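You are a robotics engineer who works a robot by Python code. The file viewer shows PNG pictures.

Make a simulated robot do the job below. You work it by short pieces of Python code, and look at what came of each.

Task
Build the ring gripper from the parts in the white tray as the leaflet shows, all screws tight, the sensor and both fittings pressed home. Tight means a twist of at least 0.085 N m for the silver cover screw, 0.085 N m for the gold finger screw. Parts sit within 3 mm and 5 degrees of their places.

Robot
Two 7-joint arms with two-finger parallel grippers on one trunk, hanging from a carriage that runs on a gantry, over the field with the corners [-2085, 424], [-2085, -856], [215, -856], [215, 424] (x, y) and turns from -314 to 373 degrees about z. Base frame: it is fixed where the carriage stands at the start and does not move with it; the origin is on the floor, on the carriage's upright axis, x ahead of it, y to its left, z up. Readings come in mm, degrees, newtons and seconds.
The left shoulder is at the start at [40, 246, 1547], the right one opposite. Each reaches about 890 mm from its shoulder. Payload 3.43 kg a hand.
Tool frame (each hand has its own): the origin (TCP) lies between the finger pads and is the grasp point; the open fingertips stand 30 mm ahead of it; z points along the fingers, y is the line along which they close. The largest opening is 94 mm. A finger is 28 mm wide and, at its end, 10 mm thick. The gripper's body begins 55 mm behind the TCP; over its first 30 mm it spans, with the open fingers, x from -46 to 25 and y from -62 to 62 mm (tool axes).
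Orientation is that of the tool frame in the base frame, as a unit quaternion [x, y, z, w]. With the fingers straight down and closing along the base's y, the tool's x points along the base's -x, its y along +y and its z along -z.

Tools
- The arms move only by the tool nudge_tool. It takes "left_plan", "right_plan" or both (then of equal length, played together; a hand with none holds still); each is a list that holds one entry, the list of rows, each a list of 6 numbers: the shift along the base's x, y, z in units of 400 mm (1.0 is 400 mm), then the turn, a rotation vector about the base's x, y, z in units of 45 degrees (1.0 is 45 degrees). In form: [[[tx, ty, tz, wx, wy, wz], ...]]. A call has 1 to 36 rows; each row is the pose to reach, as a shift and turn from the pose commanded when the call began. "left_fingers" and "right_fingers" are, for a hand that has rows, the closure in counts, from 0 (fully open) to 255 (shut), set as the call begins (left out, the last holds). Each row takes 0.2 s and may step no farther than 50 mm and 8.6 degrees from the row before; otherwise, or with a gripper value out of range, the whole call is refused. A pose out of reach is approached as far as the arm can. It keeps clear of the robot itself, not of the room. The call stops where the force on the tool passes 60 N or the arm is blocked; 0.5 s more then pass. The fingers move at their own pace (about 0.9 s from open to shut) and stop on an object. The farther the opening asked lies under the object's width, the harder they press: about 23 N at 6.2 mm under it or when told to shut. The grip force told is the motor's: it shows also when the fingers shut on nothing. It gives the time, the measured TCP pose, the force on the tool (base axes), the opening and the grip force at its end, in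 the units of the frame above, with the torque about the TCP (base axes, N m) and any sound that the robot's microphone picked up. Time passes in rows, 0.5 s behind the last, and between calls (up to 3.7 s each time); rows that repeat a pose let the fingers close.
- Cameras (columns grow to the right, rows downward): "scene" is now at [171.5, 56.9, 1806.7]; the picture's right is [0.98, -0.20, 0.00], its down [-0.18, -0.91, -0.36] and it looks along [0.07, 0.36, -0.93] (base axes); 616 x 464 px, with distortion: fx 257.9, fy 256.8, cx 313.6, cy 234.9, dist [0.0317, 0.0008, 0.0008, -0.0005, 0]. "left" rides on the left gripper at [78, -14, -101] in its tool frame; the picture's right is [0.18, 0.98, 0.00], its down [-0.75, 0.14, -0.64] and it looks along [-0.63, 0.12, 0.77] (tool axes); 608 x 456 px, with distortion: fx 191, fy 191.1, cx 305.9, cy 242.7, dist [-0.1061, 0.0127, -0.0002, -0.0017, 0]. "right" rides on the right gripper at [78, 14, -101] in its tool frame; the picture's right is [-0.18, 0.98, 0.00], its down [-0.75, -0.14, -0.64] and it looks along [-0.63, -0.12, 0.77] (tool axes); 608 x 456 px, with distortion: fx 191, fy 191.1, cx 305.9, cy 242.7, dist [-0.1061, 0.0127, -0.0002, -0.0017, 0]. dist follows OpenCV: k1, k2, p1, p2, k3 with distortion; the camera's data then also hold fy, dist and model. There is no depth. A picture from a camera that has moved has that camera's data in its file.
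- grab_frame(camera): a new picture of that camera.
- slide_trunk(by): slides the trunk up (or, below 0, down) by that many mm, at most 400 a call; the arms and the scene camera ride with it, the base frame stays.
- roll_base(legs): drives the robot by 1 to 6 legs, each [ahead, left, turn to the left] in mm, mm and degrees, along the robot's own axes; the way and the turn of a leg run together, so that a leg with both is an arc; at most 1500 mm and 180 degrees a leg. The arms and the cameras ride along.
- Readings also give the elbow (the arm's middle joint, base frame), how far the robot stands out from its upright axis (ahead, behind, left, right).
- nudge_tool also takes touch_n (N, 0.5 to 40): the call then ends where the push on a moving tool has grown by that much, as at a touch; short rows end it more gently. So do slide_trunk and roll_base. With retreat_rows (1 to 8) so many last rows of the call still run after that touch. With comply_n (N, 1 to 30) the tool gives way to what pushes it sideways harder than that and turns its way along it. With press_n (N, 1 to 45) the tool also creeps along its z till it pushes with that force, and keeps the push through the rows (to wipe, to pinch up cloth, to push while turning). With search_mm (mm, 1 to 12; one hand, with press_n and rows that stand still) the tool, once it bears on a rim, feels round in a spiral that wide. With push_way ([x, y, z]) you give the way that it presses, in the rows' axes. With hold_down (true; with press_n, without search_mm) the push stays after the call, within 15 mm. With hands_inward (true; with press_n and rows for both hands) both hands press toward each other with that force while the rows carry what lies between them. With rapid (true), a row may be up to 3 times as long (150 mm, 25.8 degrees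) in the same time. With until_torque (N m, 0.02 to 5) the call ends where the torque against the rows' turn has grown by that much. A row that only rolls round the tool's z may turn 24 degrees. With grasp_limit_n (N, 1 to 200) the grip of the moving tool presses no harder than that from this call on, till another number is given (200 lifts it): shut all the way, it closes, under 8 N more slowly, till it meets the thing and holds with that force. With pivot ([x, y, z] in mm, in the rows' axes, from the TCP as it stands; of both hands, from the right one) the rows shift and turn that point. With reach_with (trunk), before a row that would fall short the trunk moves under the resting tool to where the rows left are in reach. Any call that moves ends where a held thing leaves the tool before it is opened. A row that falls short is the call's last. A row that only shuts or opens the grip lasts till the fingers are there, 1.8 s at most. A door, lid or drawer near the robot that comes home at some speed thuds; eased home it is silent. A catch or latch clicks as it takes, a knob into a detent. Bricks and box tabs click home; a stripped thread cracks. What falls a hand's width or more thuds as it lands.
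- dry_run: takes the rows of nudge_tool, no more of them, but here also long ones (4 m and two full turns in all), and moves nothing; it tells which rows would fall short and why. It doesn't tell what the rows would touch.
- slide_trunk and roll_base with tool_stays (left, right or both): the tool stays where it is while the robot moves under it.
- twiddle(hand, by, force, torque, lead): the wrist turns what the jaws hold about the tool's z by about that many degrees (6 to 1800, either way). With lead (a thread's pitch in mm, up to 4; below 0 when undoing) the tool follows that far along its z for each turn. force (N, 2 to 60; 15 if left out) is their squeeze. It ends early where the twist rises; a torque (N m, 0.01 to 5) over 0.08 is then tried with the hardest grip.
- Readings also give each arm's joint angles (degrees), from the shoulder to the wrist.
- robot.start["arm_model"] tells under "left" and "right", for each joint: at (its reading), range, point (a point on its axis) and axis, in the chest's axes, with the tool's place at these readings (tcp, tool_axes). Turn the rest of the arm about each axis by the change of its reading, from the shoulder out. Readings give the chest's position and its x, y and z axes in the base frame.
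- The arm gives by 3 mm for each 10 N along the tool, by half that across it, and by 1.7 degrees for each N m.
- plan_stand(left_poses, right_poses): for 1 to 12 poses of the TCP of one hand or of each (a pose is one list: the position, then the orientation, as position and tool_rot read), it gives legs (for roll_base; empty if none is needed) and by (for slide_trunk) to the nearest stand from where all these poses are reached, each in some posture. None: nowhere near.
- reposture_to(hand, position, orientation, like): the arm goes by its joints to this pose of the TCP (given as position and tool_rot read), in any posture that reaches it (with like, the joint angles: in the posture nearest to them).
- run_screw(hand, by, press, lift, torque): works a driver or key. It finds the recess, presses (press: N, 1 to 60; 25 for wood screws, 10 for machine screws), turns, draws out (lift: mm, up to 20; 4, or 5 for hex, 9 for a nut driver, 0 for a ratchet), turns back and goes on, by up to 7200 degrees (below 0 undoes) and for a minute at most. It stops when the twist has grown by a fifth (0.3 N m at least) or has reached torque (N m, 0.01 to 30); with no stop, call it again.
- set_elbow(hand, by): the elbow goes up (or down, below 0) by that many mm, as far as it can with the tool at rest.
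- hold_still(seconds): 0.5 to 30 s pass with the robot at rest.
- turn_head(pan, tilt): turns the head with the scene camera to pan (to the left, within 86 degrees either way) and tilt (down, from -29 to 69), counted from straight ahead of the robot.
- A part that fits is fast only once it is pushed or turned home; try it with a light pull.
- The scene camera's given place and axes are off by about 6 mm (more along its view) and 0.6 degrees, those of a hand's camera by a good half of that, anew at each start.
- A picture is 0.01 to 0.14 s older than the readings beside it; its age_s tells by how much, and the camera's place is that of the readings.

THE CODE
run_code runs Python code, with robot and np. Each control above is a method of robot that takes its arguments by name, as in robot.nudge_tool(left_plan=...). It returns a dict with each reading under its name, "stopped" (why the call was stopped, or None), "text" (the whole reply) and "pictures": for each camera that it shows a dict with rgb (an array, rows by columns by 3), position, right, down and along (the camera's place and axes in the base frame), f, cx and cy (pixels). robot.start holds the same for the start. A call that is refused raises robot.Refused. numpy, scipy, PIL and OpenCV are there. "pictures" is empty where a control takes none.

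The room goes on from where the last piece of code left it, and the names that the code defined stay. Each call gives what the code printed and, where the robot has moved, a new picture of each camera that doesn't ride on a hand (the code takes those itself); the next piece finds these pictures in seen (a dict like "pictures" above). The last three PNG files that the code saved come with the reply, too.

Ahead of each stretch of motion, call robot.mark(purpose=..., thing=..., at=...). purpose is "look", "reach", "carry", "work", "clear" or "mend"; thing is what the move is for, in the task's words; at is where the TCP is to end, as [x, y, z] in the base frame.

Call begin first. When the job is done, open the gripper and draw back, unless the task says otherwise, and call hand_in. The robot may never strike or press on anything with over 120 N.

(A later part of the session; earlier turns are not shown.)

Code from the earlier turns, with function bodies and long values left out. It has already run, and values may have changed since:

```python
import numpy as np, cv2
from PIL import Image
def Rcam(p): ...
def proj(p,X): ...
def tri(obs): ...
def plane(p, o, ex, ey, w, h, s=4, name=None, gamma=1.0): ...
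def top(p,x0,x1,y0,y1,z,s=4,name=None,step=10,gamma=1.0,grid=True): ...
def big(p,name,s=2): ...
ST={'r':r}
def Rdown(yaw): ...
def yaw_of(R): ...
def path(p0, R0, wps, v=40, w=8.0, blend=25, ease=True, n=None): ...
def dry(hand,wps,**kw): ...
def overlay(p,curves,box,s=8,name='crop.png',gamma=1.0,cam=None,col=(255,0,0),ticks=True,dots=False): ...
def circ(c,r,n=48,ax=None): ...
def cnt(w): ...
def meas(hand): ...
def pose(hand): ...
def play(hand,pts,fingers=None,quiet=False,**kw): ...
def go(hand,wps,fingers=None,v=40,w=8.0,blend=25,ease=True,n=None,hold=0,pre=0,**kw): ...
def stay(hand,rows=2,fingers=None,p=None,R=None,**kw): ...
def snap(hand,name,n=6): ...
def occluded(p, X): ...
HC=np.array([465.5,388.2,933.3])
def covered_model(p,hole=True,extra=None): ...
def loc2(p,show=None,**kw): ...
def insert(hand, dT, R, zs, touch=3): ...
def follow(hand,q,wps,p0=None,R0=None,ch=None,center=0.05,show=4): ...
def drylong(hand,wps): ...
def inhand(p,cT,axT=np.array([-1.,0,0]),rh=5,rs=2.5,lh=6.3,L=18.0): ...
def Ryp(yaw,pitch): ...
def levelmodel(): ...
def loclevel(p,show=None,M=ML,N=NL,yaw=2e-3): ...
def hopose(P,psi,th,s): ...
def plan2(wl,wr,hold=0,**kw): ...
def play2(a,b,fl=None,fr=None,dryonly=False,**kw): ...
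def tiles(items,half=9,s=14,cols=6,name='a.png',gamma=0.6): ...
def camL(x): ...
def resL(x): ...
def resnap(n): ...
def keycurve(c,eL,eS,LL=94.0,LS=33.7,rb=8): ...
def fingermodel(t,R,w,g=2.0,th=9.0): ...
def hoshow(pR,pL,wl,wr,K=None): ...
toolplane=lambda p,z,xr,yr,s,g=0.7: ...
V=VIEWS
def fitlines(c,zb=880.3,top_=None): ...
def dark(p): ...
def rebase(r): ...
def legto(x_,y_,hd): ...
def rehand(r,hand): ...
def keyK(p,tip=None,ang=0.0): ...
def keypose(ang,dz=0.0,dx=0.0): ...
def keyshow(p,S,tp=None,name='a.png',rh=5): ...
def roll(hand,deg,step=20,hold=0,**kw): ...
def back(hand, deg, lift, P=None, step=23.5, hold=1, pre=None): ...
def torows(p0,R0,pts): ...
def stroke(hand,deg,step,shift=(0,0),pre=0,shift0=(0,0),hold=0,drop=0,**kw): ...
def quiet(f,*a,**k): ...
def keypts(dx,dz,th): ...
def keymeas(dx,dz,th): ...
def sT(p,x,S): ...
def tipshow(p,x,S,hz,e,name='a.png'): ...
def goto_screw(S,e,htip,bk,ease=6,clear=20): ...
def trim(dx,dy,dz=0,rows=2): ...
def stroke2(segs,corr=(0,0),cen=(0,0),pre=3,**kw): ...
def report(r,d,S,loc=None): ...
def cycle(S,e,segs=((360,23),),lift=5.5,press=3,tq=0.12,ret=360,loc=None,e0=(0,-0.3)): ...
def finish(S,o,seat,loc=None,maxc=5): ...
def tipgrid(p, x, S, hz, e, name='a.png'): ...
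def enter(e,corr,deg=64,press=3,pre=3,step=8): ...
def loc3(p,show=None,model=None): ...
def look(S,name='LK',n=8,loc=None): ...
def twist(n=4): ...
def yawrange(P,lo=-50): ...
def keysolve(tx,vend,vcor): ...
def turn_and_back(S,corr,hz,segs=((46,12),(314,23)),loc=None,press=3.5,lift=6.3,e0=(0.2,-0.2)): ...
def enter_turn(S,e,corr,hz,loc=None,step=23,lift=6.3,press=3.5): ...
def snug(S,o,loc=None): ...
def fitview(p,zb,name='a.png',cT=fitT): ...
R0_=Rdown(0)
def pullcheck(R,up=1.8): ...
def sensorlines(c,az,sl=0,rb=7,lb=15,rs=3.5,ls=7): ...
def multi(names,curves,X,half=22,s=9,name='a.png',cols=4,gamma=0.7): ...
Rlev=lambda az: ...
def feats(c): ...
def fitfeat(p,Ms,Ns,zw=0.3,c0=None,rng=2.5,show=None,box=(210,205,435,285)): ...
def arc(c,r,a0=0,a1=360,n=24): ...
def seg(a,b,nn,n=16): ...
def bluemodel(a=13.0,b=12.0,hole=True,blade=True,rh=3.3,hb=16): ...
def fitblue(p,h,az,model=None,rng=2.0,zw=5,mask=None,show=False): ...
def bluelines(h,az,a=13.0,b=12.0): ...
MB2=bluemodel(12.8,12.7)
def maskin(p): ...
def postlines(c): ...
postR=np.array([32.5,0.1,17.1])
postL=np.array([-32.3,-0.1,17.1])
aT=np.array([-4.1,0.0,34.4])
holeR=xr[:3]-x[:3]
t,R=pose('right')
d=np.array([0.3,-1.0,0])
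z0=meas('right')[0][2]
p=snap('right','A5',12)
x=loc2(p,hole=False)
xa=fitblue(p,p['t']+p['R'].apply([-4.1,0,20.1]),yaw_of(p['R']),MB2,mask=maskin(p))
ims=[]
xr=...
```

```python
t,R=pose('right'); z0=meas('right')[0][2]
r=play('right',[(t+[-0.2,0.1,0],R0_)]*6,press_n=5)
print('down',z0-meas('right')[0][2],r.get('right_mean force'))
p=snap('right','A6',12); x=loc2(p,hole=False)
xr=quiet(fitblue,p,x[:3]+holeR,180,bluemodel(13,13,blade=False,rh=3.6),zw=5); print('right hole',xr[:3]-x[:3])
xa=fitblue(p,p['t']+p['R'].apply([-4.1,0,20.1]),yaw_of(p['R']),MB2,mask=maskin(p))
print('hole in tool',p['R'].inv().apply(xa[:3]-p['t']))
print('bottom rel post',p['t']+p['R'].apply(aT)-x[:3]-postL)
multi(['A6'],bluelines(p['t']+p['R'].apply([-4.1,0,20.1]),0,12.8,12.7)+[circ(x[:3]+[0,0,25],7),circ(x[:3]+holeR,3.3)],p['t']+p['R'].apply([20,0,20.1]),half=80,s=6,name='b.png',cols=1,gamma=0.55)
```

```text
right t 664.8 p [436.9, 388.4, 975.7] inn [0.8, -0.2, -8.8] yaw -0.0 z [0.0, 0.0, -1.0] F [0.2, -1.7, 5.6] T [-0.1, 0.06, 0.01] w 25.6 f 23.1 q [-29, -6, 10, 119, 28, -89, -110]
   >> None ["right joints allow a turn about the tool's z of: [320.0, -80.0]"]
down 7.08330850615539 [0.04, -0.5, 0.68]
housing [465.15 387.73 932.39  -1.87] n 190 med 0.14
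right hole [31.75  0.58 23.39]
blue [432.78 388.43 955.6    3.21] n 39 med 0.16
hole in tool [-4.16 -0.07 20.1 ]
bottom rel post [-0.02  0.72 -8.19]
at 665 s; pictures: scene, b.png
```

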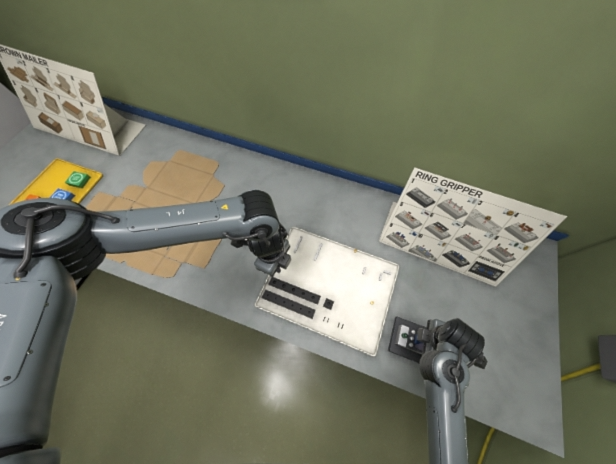

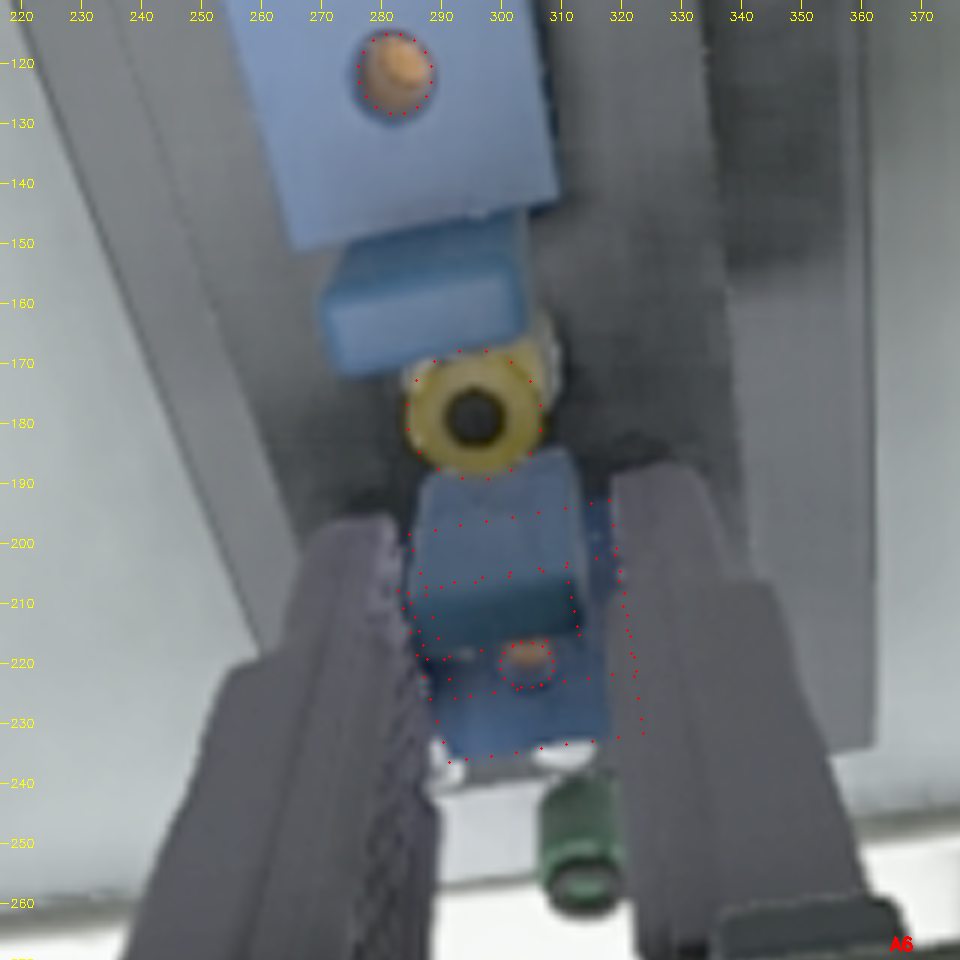

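```python
def screwlines(c,zt=902.1): 
    return [circ([c[0],c[1],zt],5),circ([c[0],c[1],zt-6],5),circ([c[0],c[1],zt-18],2.5)]
G1=np.array([280.2,459.3]); G2=np.array([174,613.])
multi(['S4','S7','A1','A2'],screwlines(G1),np.r_[G1,895],half=14,s=10,name='a.png')
vis=[]
for n,q in V.items():
    try:
        u,v=proj(q,np.r_[G2,895]); d=np.linalg.norm(q['position']-np.r_[G2,895])
        if 15<u<593 and 15<v<270 and not occluded(q,np.r_[G2,895][None])[0] and ((np.r_[G2,895]-q['position'])@Rcam(q))[2]/d>0.45: vis.append((round(d),n))
    except Exception as e: pass
vis.sort(); print(vis[:16])
multi([v[1] for v in vis[:6]]+['S4','S7'],screwlines(G2),np.r_[G2,895],half=14,s=10,name='b.png')
```

```text
[(155, 'G2'), (190, 'G1'), (218, 'SB2'), (218, 'SB3'), (234, 'SB1'), (250, 'SP11'), (250, 'SP12'), (271, 'SP9'), (285, 'SP8'), (383, 'SA5'), (387, 'SA4'), (387, 'SA6'), (409, 'L21'), (410, 'L19'), (415, 'L18'), (434, 'L24')]
at 665 s; pictures: a.png, b.png
```

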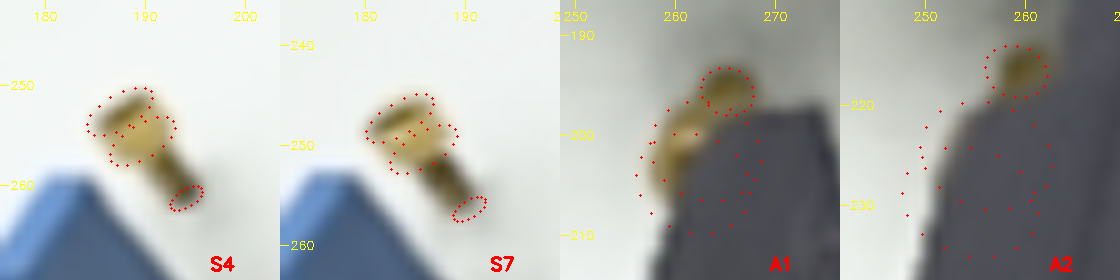

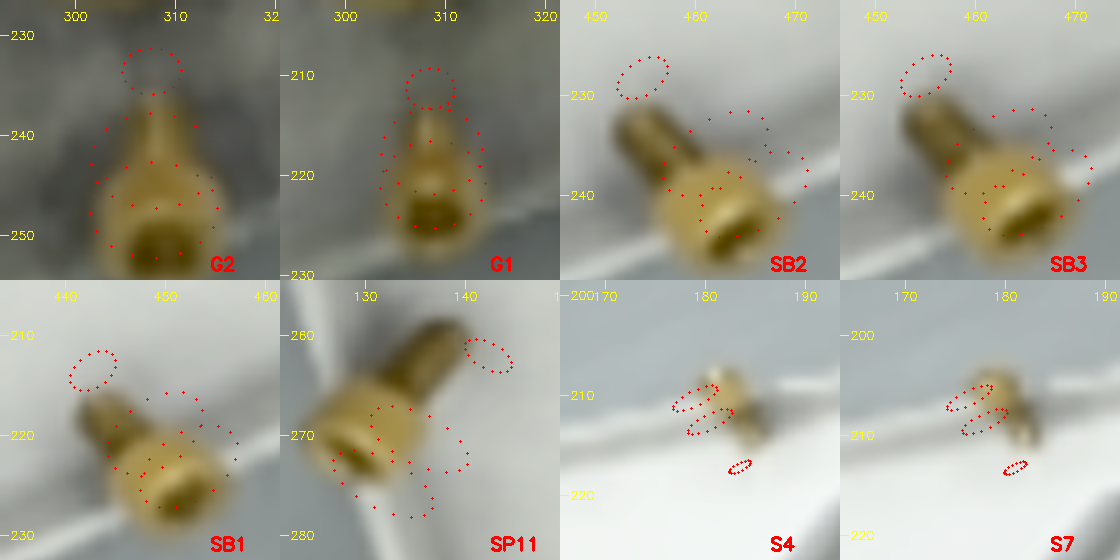

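```python
X,e=tri([(V['G2'],(308.7,252)),(V['G1'],(309,224.3)),(V['SB2'],(464.2,243.3)),(V['SB1'],(451.7,226.8)),(V['SP11'],(128.6,272.7)),(V['S4'],(181.6,208.7))]); print(X,e)
G2=X[:2]; multi(['G2','G1','SB2','SP11'],screwlines(G2,X[2]),np.r_[G2,895],half=16,s=9,name='b.png')
top(V['G1'],130,240,570,660,886,s=8,name='a.png');
print(V['G1']['t'],yaw_of(V['G1']['R']))
```

```text
[175.74 617.49 901.64] [array([-0.4, -0.3]), array([0.1, 0.6]), array([-0. ,  0.4]), array([-0.6,  0. ]), array([-1.3, -0.4]), array([-0.8,  0.6])]
[165.82 584.92 958.81] -105.0389688267469
at 665 s; pictures: b.png, a.png
```

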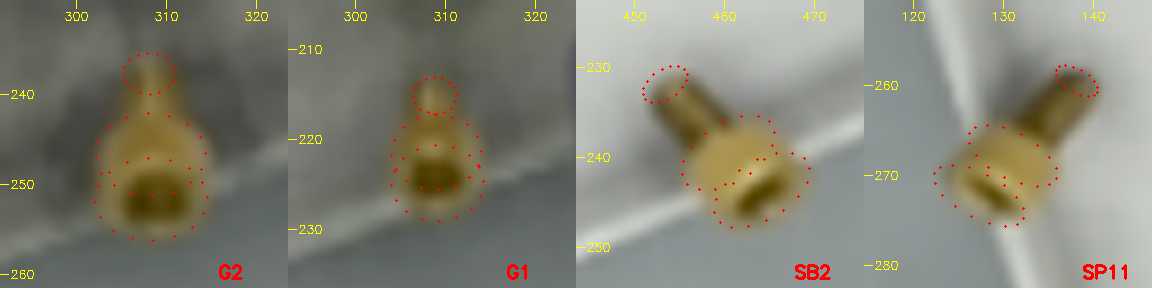

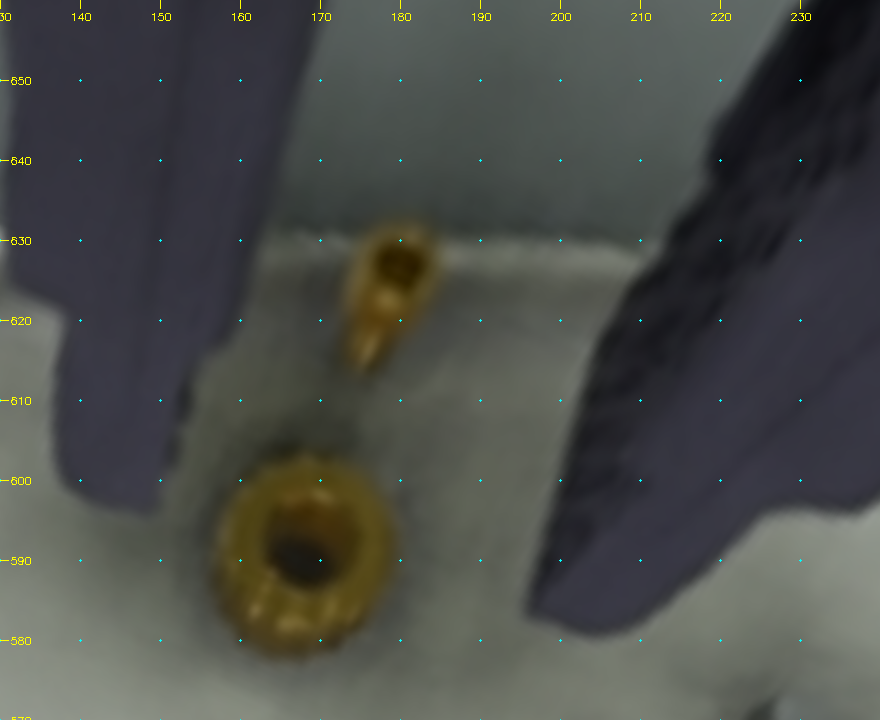

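```python
t,R=pose('right')
robot.mark(purpose='clear',thing='second blue finger',at=(t+[0,0,45]).tolist())
r=play('right',[(t+[0,-0.3,1.2],R0_)]*2,cnt(35),quiet=True); print(r['right_grip_width'],r['right_wrist_force'])
p=snap('right','A7',10); x=loc2(p,hole=False)
xr=quiet(fitblue,p,x[:3]+holeR,180,bluemodel(13,13,blade=False,rh=3.6),zw=5); print('right hole',xr[:3]-x[:3])
xa=fitblue(p,x[:3]+postL+[0,0,6.3],0,bluemodel(13,13,hole=False,blade=True),mask=lambda X:~occluded(p,X)); print('rel',xa[:3]-x[:3])
multi(['A7'],bluelines(xa[:3],xa[3],13,13),xa[:3],half=45,s=9,name='c.png',cols=1,gamma=0.55)
G1=np.array([280.4,458.9]); PG=np.r_[G1,901.8]-R0_.apply([9.3,0,25.2])
robot.mark(purpose='reach',thing='gold screw',at=PG.tolist())
t,R=pose('right'); pts=path(t,R,[(t+[0,0,45],R0_),(PG+[25,-10,85],R0_),(PG+[0,0,55],R0_),(PG+[0,0,14],R0_)])
r=play('right',pts[:2],quiet=True); r=play('right',pts[2:]+pts[-1:]*2,cnt(21))
p=snap('right','GA1',12)
multi(['GA1'],screwlines(G1,901.8),np.r_[G1,895],half=22,s=16,name='b.png',cols=1)
```

```text
34.8 [-1.2, 0.5, 0.5]
housing [465.36 387.95 934.13  -2.88] n 195 med 0.16
right hole [31.7   0.4  23.39]
blue [433.05 388.94 957.53   1.69] n 52 med 0.23
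rel [-32.31   0.99  23.4 ]
right t 668.3 p [270.7, 458.7, 940.6] inn [-1.6, -0.7, -1.1] yaw -0.0 z [0.0, 0.0, -1.0] F [0.2, 0.2, 0.3] T [0.04, 0.01, 0.0] w 20.7 f 0.0 q [-10, 2, -15, 98, 24, -88, -79]
   >> None ["right joints allow a turn about the tool's z of: [310.0, -190.0]"]
at 668 s; pictures: scene, c.png, b.png
```

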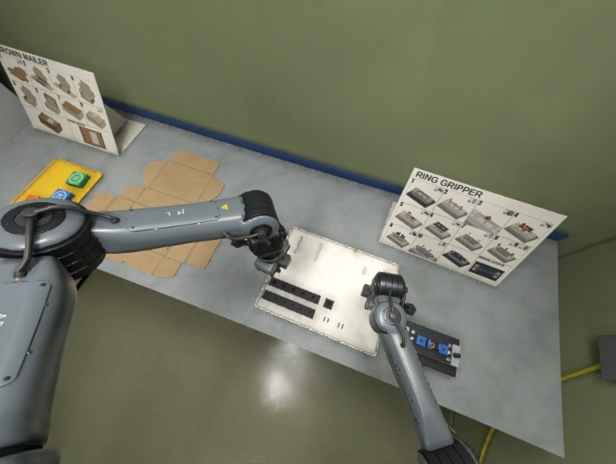

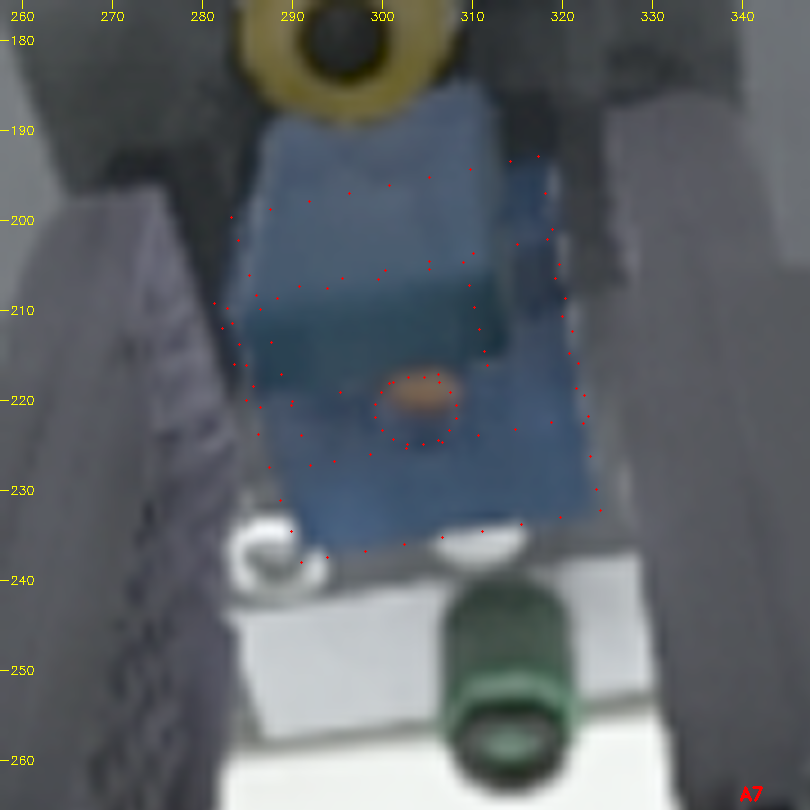

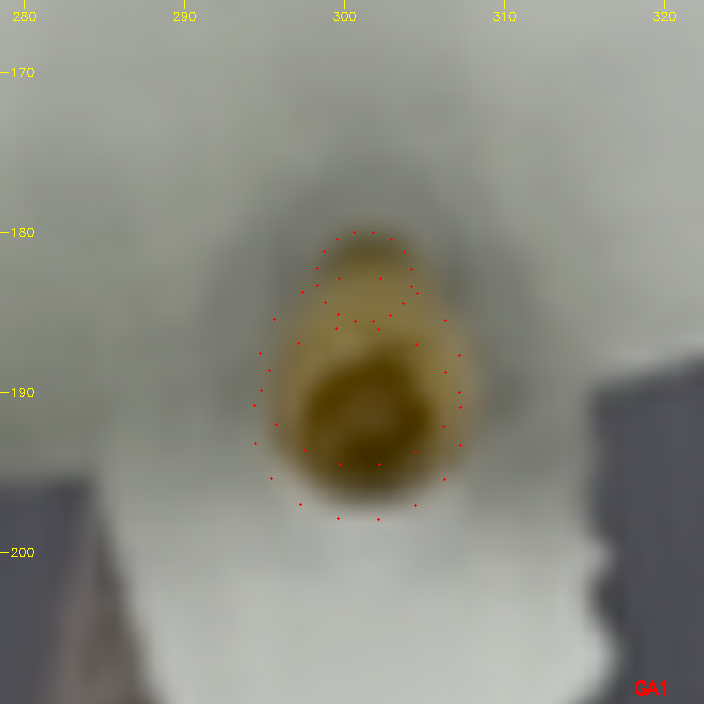

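```python
G1=np.array([280.8,458.35]); PG=np.r_[G1,901.8]-R0_.apply([9.3,0,25.2])
r=go('right',[(PG,R0_)],v=8,hold=1)
p=snap('right','GA2',12)
c=p['t']+p['R'].apply([9.3,0,25.2])
multi(['GA2'],screwlines(c,901.8),np.r_[G1,895],half=22,s=16,name='b.png',cols=1)
```

```text
right t 669.5 p [271.6, 458.5, 926.9] inn [0.5, 0.6, -0.5] yaw -0.0 z [0.0, 0.0, -1.0] F [0.1, 0.7, -0.4] T [-0.02, 0.0, 0.01] w 20.7 f 0.1 q [-10, 1, -13, 96, 23, -86, -80]
   >> None ["right joints allow a turn about the tool's z of: [100.0, -230.0]"]
at 670 s; pictures: scene, b.png
```

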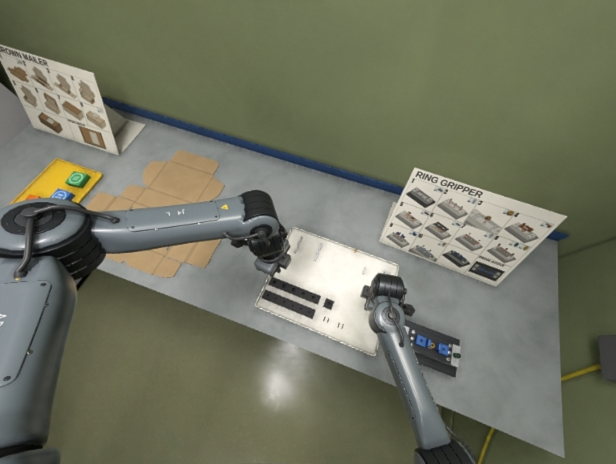

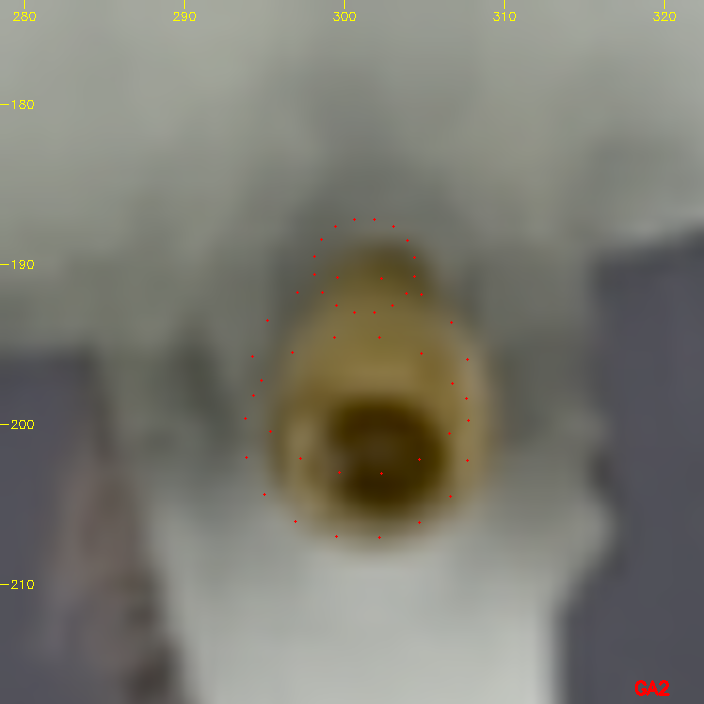

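```python
t,R=pose('right')
r=play('right',[(t+[-0.2,-0.85,0],R0_)],quiet=True)
r=stay('right',3,255)
p=snap('right','GA3',12)
c=p['t']+p['R'].apply([8.8,0,25.2])
multi(['GA3'],screwlines(c,c[2]),c,half=22,s=16,name='b.png',cols=1,gamma=0.6)
```

```text
right t 671.0 p [271.4, 457.9, 926.9] inn [-0.4, 0.5, 0.5] yaw -0.0 z [0.001, 0.001, -1.0] F [0.4, -1.1, 0.3] T [0.03, 0.03, 0.0] w 8.8 f 23.0 q [-10, 1, -13, 96, 23, -86, -80]
   >> None ["right joints allow a turn about the tool's z of: [100.0, -230.0]"]
at 671 s; pictures: scene, b.png
```

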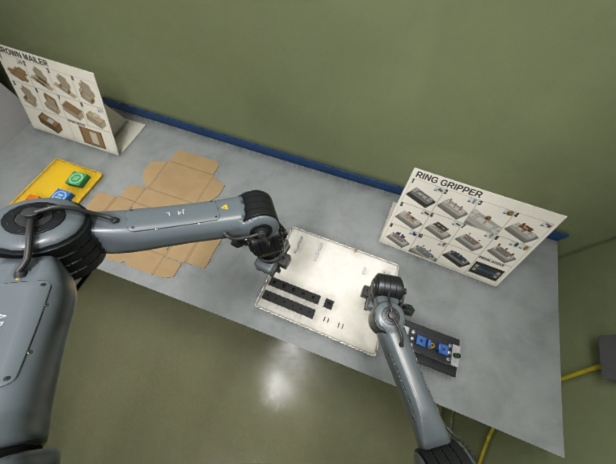

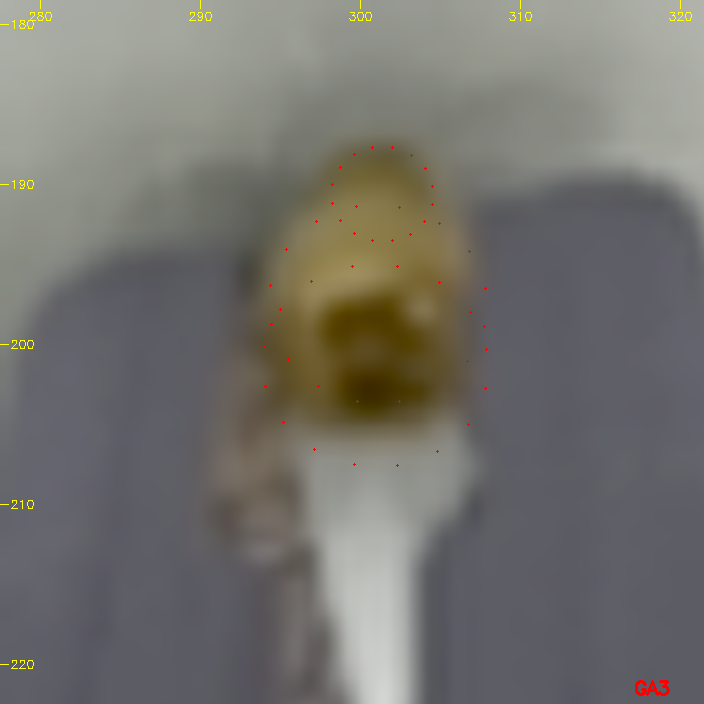

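```python
t,R=pose('right'); gT=np.array([9.1,0,43.0]); holeL=np.array([-32.2,0.4,23.4])
Q=HC+holeL+[0,0,5]-R0_.apply(gT)
robot.mark(purpose='carry',thing='gold screw',at=(Q-[0,0,13]).tolist())
r=go('right',[(t+[4,0,80],R0_),(Q+[-3,0,16],R0_),(Q,R0_)],blend=22,hold=3)
p=snap('right','GA4',14)
x=loc2(p,hole=False)
xr=quiet(fitblue,p,x[:3]+holeR,180,bluemodel(13,13,blade=False,rh=3.6),zw=5); print('right hole',xr[:3]-x[:3])
c=p['t']+p['R'].apply([9.1,0,25.0])
print('tip rel hole',p['t']+p['R'].apply(gT)-x[:3]-holeL)
a=overlay(p,screwlines(c,c[2])+bluelines(x[:3]+holeL,0,13,13),(272,150,332,215),11,None,0.55,dots=True); b=overlay(p,[],(272,150,332,215),11,None,0.55)
Image.fromarray(np.hstack([a,b])).save('b.png'); big(p,'a.png')
```

```text
right t 673.5 p [424.2, 388.4, 1004.7] inn [0.1, -1.1, 0.1] yaw -0.0 z [0.001, 0.0, -1.0] F [-0.6, -0.6, -0.5] T [0.03, 0.0, 0.03] w 8.8 f 22.9 q [-30, -1, 6, 124, 28, -94, -104]
   >> None ["right joints allow a turn about the tool's z of: [300.0, -80.0]"]
housing [464.27 388.13 934.31  -1.62] n 194 med 0.12
right hole [32.44  0.66 23.39]
tip rel hole [ 1.27 -0.16  4.01]
at 674 s; pictures: scene, b.png, a.png
```

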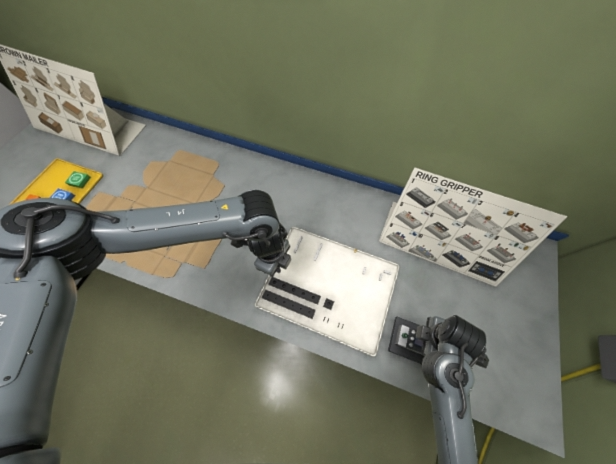

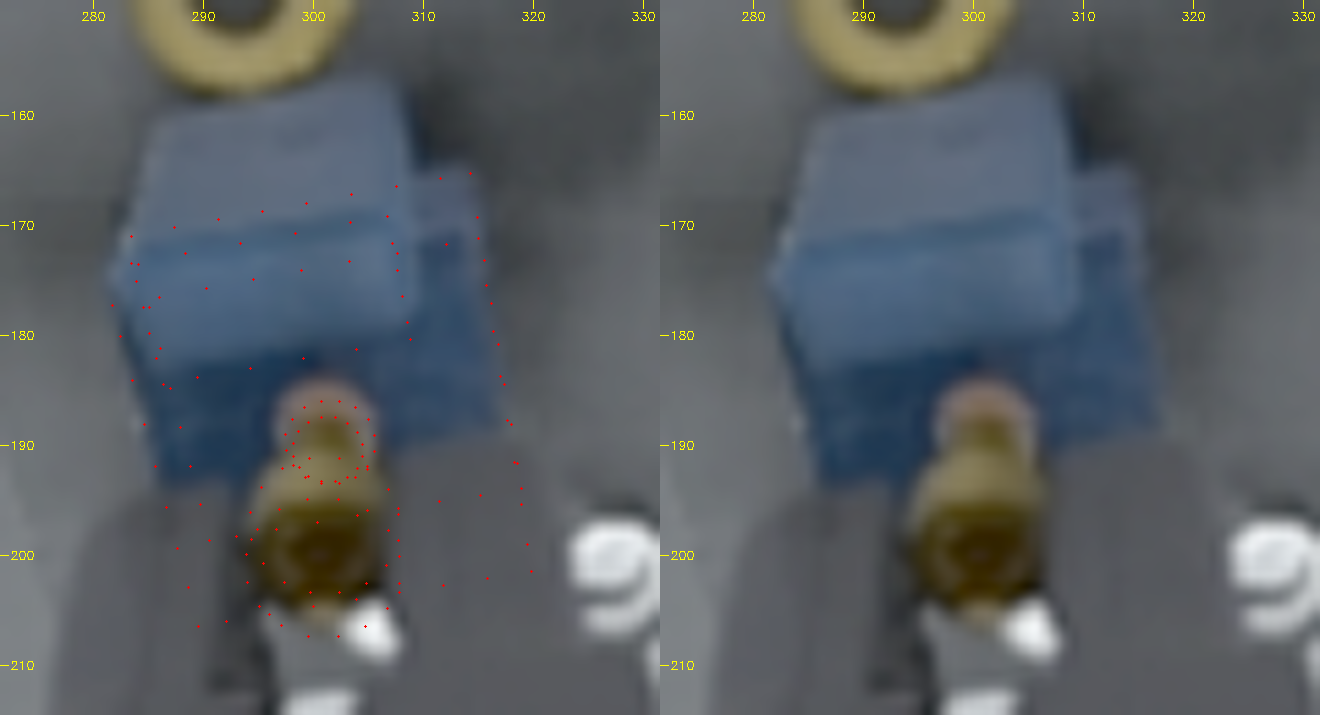

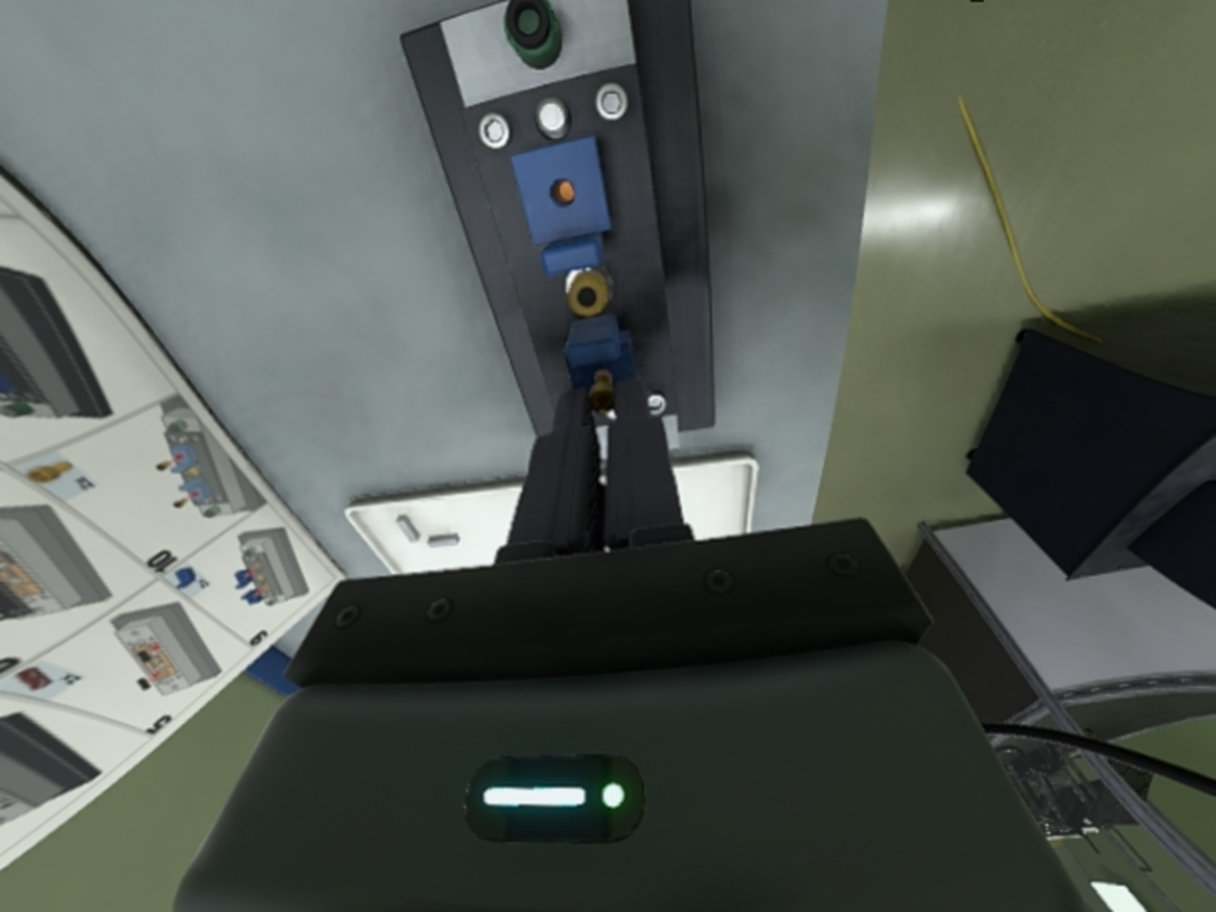

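```python
t,R=pose('right')
r=play('right',[(t+[-0.4,0,-2],R0_),(t+[-0.4,0,-2.9],R0_)])
p=snap('right','GA5',14)
x=loc2(p,hole=False)
xr=quiet(fitblue,p,x[:3]+holeR,180,bluemodel(13,13,blade=False,rh=3.6),zw=5); print('right hole',xr[:3]-x[:3])
holeL=np.array([-31.6,0.6,23.4])
c=p['t']+p['R'].apply([9.1,0,25.0])
print('tip rel hole',p['t']+p['R'].apply(gT)-x[:3]-holeL)
a=overlay(p,screwlines(c,c[2])+bluelines(x[:3]+holeL,0,13,13),(272,150,332,215),11,None,0.55,dots=True); b=overlay(p,[],(272,150,332,215),11,None,0.55)
Image.fromarray(np.hstack([a,b])).save('b.png')
```

```text
right t 674.2 p [423.6, 388.6, 1001.6] inn [-1.3, 1.5, -0.9] yaw -0.0 z [0.001, 0.0, -1.0] F [-0.7, 0.2, -0.6] T [-0.03, -0.01, -0.03] w 8.8 f 22.8 q [-30, -1, 5, 123, 28, -93, -103]
   >> None ["right joints allow a turn about the tool's z of: [300.0, -80.0]"]
housing [464.92 387.66 934.09  -0.87] n 185 med 0.14
right hole [32.51  0.7  23.39]
tip rel hole [-0.61  0.39  1.17]
at 674 s; pictures: scene, b.png
```

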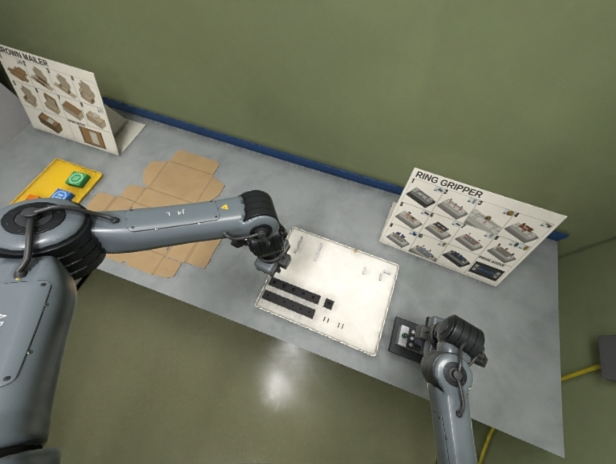

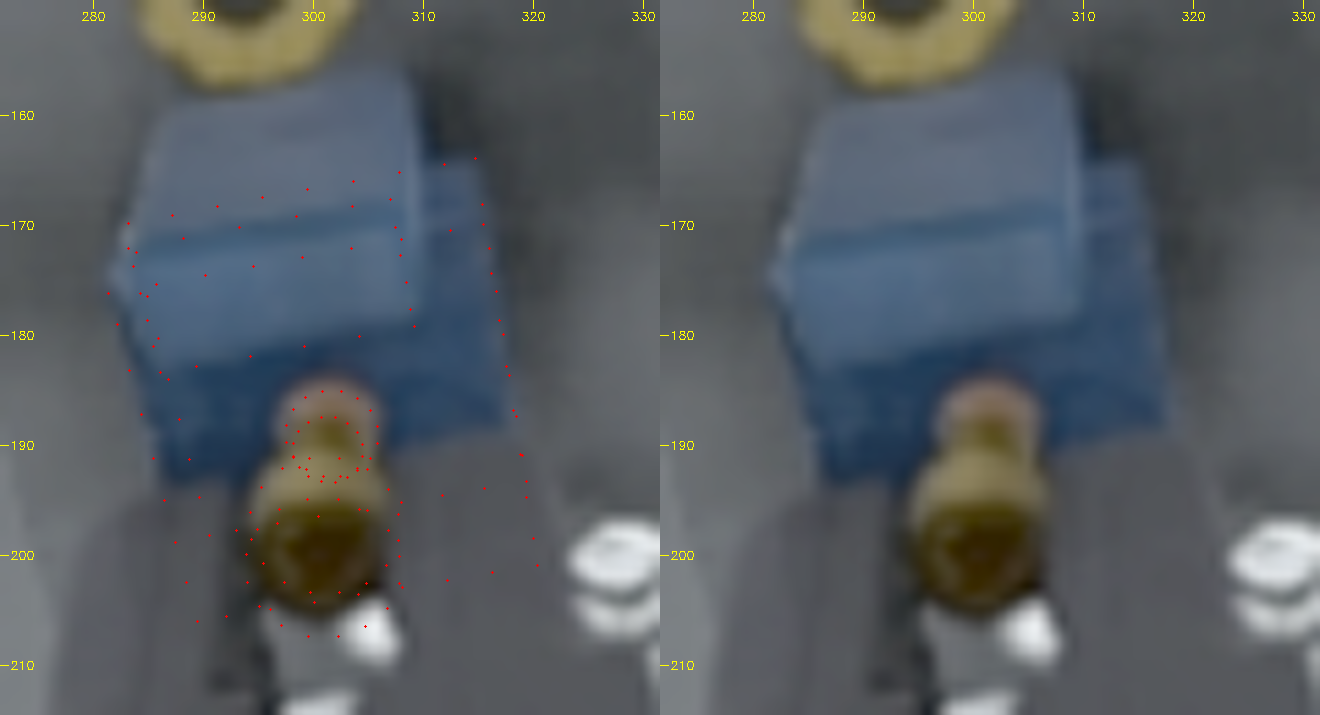

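```python
t,R=pose('right'); d=np.array([0.8,-0.2,0]); z0=meas('right')[0][2]
r=play('right',[(t+d-[0,0,z],R0_) for z in (0.2,1.5,3.2,5,6.7,8,9,10,11)],touch_n=2.5)
print('down',z0-meas('right')[0][2])
p=snap('right','GA6',14)
x=loc2(p,hole=False)
c=p['t']+p['R'].apply([9.1,0,25.0])
print('tip rel hole',p['t']+p['R'].apply(gT)-x[:3]-holeL)
a=overlay(p,screwlines(c,c[2])+bluelines(x[:3]+holeL,0,13,13),(272,150,332,215),11,None,0.55,dots=True); b=overlay(p,[],(272,150,332,215),11,None,0.55)
Image.fromarray(np.hstack([a,b])).save('b.png')
```

```text
right t 676.5 p [424.5, 388.4, 993.9] inn [0.9, -0.2, 0.1] yaw -0.0 z [0.0, 0.0, -1.0] F [0.3, -0.2, 0.2] T [-0.03, 0.0, 0.03] w 8.8 f 23.1 q [-30, -3, 6, 122, 27, -92, -104]
   >> stopped in row 9 (right hand): the force on the tool changed by as much as was asked; the commanded pose now lies on the row's line, as far along as the tool got ["right joints allow a turn about the tool's z of: [300.0, -80.0]", "stopped in row 9 (right hand): the force on the tool changed by as much as was asked; the commanded pose now lies on the row's line, as far along as the tool got"]
down 7.106227368521559
housing [464.48 388.34 934.14  -1.47] n 183 med 0.14
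tip rel hole [ 0.78 -0.5  -6.69]
at 677 s; pictures: scene, b.png
```

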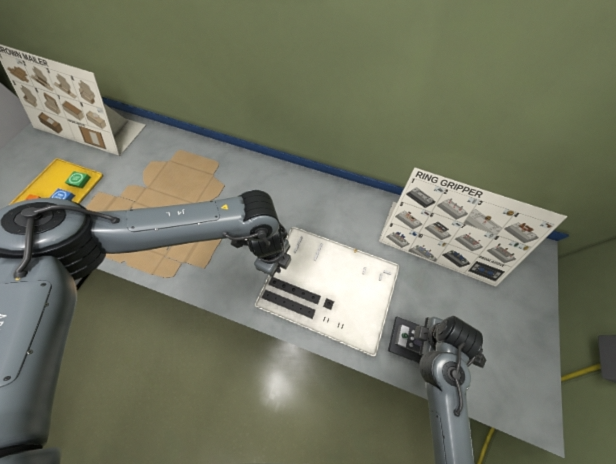

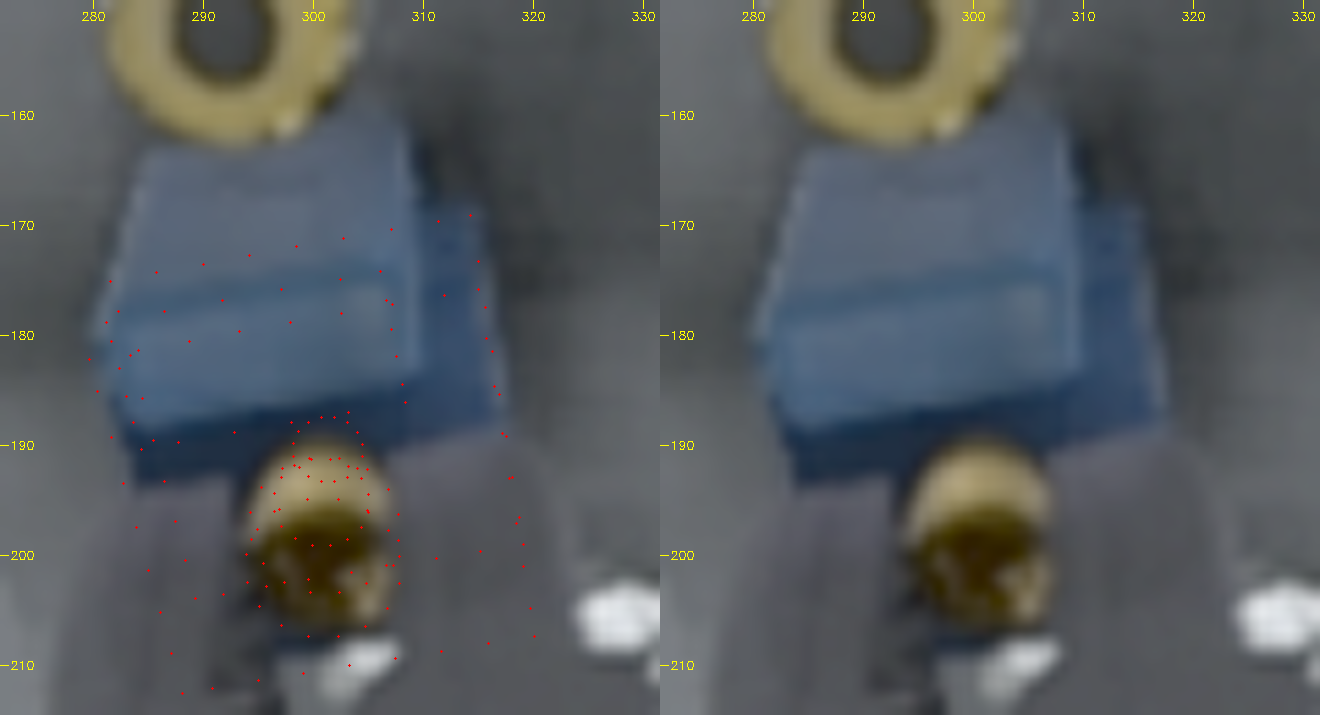

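```python
t,R=pose('right'); d=np.array([-0.55,0.3,0]); z0=meas('right')[0][2]
r=play('right',[(t+d-[0,0,z],R0_) for z in (0.0,0.7,1.4,2.1,2.8)],touch_n=2.5)
print('down',z0-meas('right')[0][2])
p=snap('right','GA7',14)
x=loc2(p,hole=False)
c=p['t']+p['R'].apply([9.1,0,25.0])
print('tip rel hole',p['t']+p['R'].apply(gT)-x[:3]-holeL)
a=overlay(p,screwlines(c,c[2])+bluelines(x[:3]+holeL,0,13,13),(272,150,332,215),11,None,0.55,dots=True); b=overlay(p,[],(272,150,332,215),11,None,0.55)
Image.fromarray(np.hstack([a,b])).save('b.png')
t,R=pose('right')
RG2=Rdown(-90); PG2=np.r_[G2,901.7]-RG2.apply([9.3,0,25.2]); print(PG2)
Q2=HC+holeR+[0,0,5]-Rdown(-180).apply(gT)
wps=[(t+[0,0,30],R0_),(PG2+[30,-30,80],Rdown(-80)),(PG2+[0,0,50],RG2),(PG2,RG2)]
dry('right',wps); q=follow('right',np.array(ST['r']['right_joint angles'],float),wps)
follow('right',q,[(PG2+[0,-5,80],RG2),(Q2+[0,0,30],Rdown(-179.9)),(Q2,Rdown(-179.9))],PG2,RG2)
```

```text
right t 677.8 p [425.0, 388.3, 993.9] inn [0.5, -0.1, -0.1] yaw -0.0 z [0.0, 0.0, -1.0] F [-0.2, 0.1, 0.3] T [-0.01, 0.03, -0.01] w 8.8 f 22.8 q [-30, -3, 6, 122, 27, -92, -104]
   >> stopped in row 4 (right hand): the force on the tool changed by as much as was asked; the commanded pose now lies on the row's line, as far along as the tool got ["right joints allow a turn about the tool's z of: [300.0, -80.0]", "stopped in row 4 (right hand): the force on the tool changed by as much as was asked; the commanded pose now lies on the row's line, as far along as the tool got"]
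down -0.008522263423174081
housing [464.92 388.24 934.15  -1.58] n 183 med 0.14
tip rel hole [ 0.77 -0.49 -6.69]
[175.74 626.79 926.9 ]
15 rows: every row is in reach
   0 [ 425.  389. 1015.] [ -31.    0.    4.  126.   29.  -96. -103.] e 0.0 m 18
   4 [ 344.  466. 1018.] [ -13.    9.  -11.  114.   35. -101.  -63.] e 0.0 m 14
   8 [ 257.  548. 1011.] [   6.    5.  -17.   94.   37. -100.  -29.] e 0.0 m 15
   12 [177. 626. 965.] [ 24.  -9. -10.  59.  36. -84.  -4.] e 0.0 m 14
   14 [176. 627. 927.] [ 26.  -9.  -6.  51.  26. -77.   3.] e 0.0 m 14
rows 15 worst [ 0.  13.4]
   0 [176. 625. 948.] [ 24.  -8.  -9.  57.  26. -81.   5.] e 0.0 m 15
   4 [ 246.  573. 1013.] [  10.    3.  -17.   88.   38. -100.   17.] e 0.0 m 15
   8 [ 359.  493. 1022.] [  -9.   10.   -9.  111.   40. -103.   40.] e 0.0 m 12
   12 [ 472.  413. 1032.] [ -27.    5.    9.  124.   44. -102.   51.] e 0.0 m 13
   15 [ 507.  388. 1005.] [-27.  -4.  17. 121.  48. -96.  44.] e 0.0 m 19
rows 16 worst [ 0.  11.9]
at 678 s; pictures: scene, b.png
```

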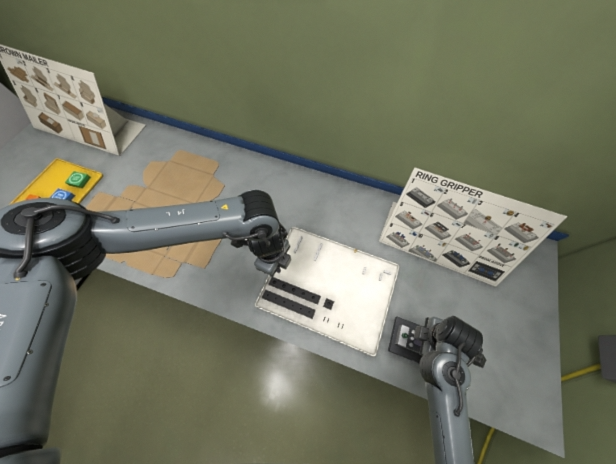

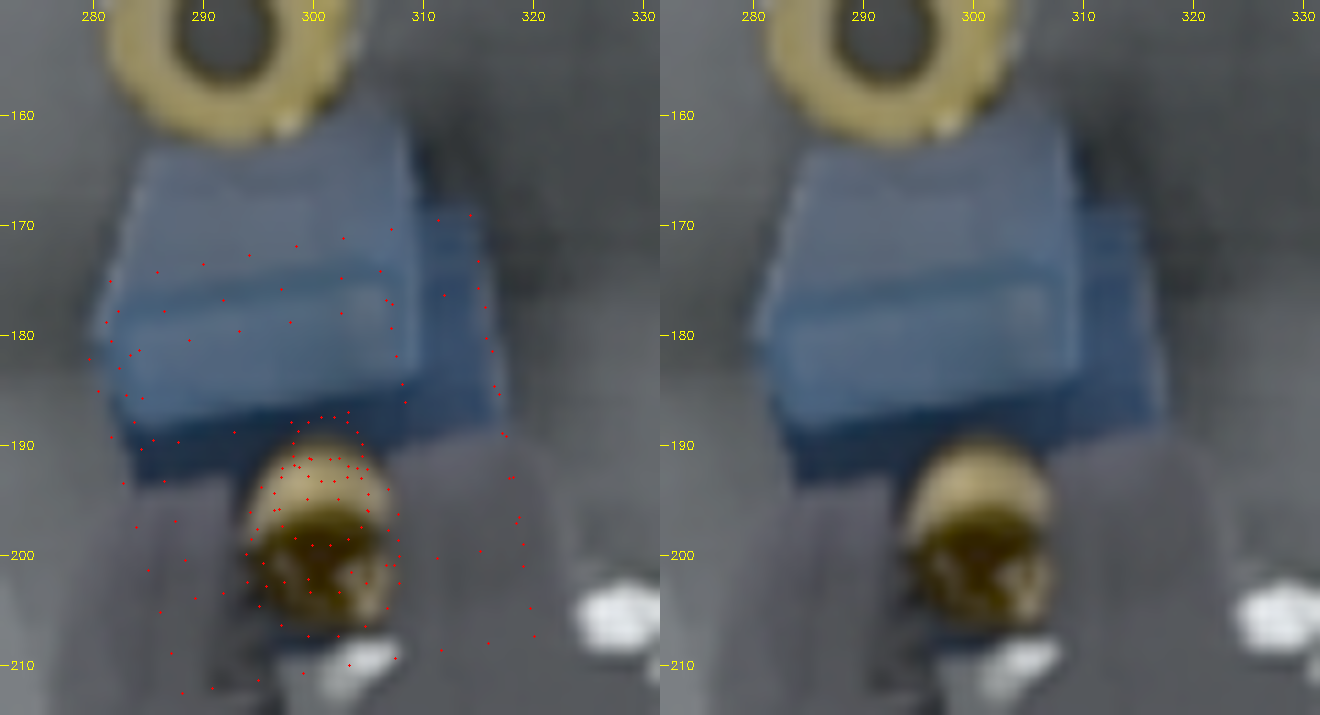

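```python
t,R=pose('right')
robot.mark(purpose='clear',thing='gold screw',at=(t+[0,0,30]).tolist())
r=play('right',[(t,R0_)]*2,cnt(15),quiet=True); print(r['right_grip_width'],r['right_wrist_force'])
p=snap('right','GA8',14)
x=loc2(p,hole=False)
a=overlay(p,screwlines(x[:3]+holeL,x[2]+34.5),(280,170,325,215),13,None,0.55,dots=True); b=overlay(p,[],(280,170,325,215),13,None,0.55)
Image.fromarray(np.hstack([a,b])).save('c.png')
t,R=pose('right'); pts=path(t,R,[(t+[0,0,34],R0_),(PG2+[30,-30,85],Rdown(-80)),(PG2+[0,0,50],RG2),(PG2+[0,0,14],RG2)],blend=15)
r=play('right',pts[:2],quiet=True)
robot.mark(purpose='reach',thing='second gold screw',at=PG2.tolist())
r=play('right',pts[2:]+pts[-1:]*2,cnt(21))
p=snap('right','GB1',12)
multi(['GB1'],screwlines(G2,901.7),np.r_[G2,895],half=22,s=16,name='b.png',cols=1)
```

```text
14.6 [0.8, -0.5, -0.4]
housing [464.97 388.23 934.21  -1.7 ] n 181 med 0.14
right t 682.6 p [174.8, 626.9, 940.7] inn [-1.7, 0.1, -0.4] yaw -89.9 z [-0.001, -0.0, -1.0] F [0.4, 0.6, -0.2] T [0.04, -0.01, 0.02] w 20.9 f 0.1 q [27, -12, -4, 51, 40, -76, -10]
   >> None ["right joints allow a turn about the tool's z of: [20.0, -340.0]"]
at 683 s; pictures: scene, c.png, b.png
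```

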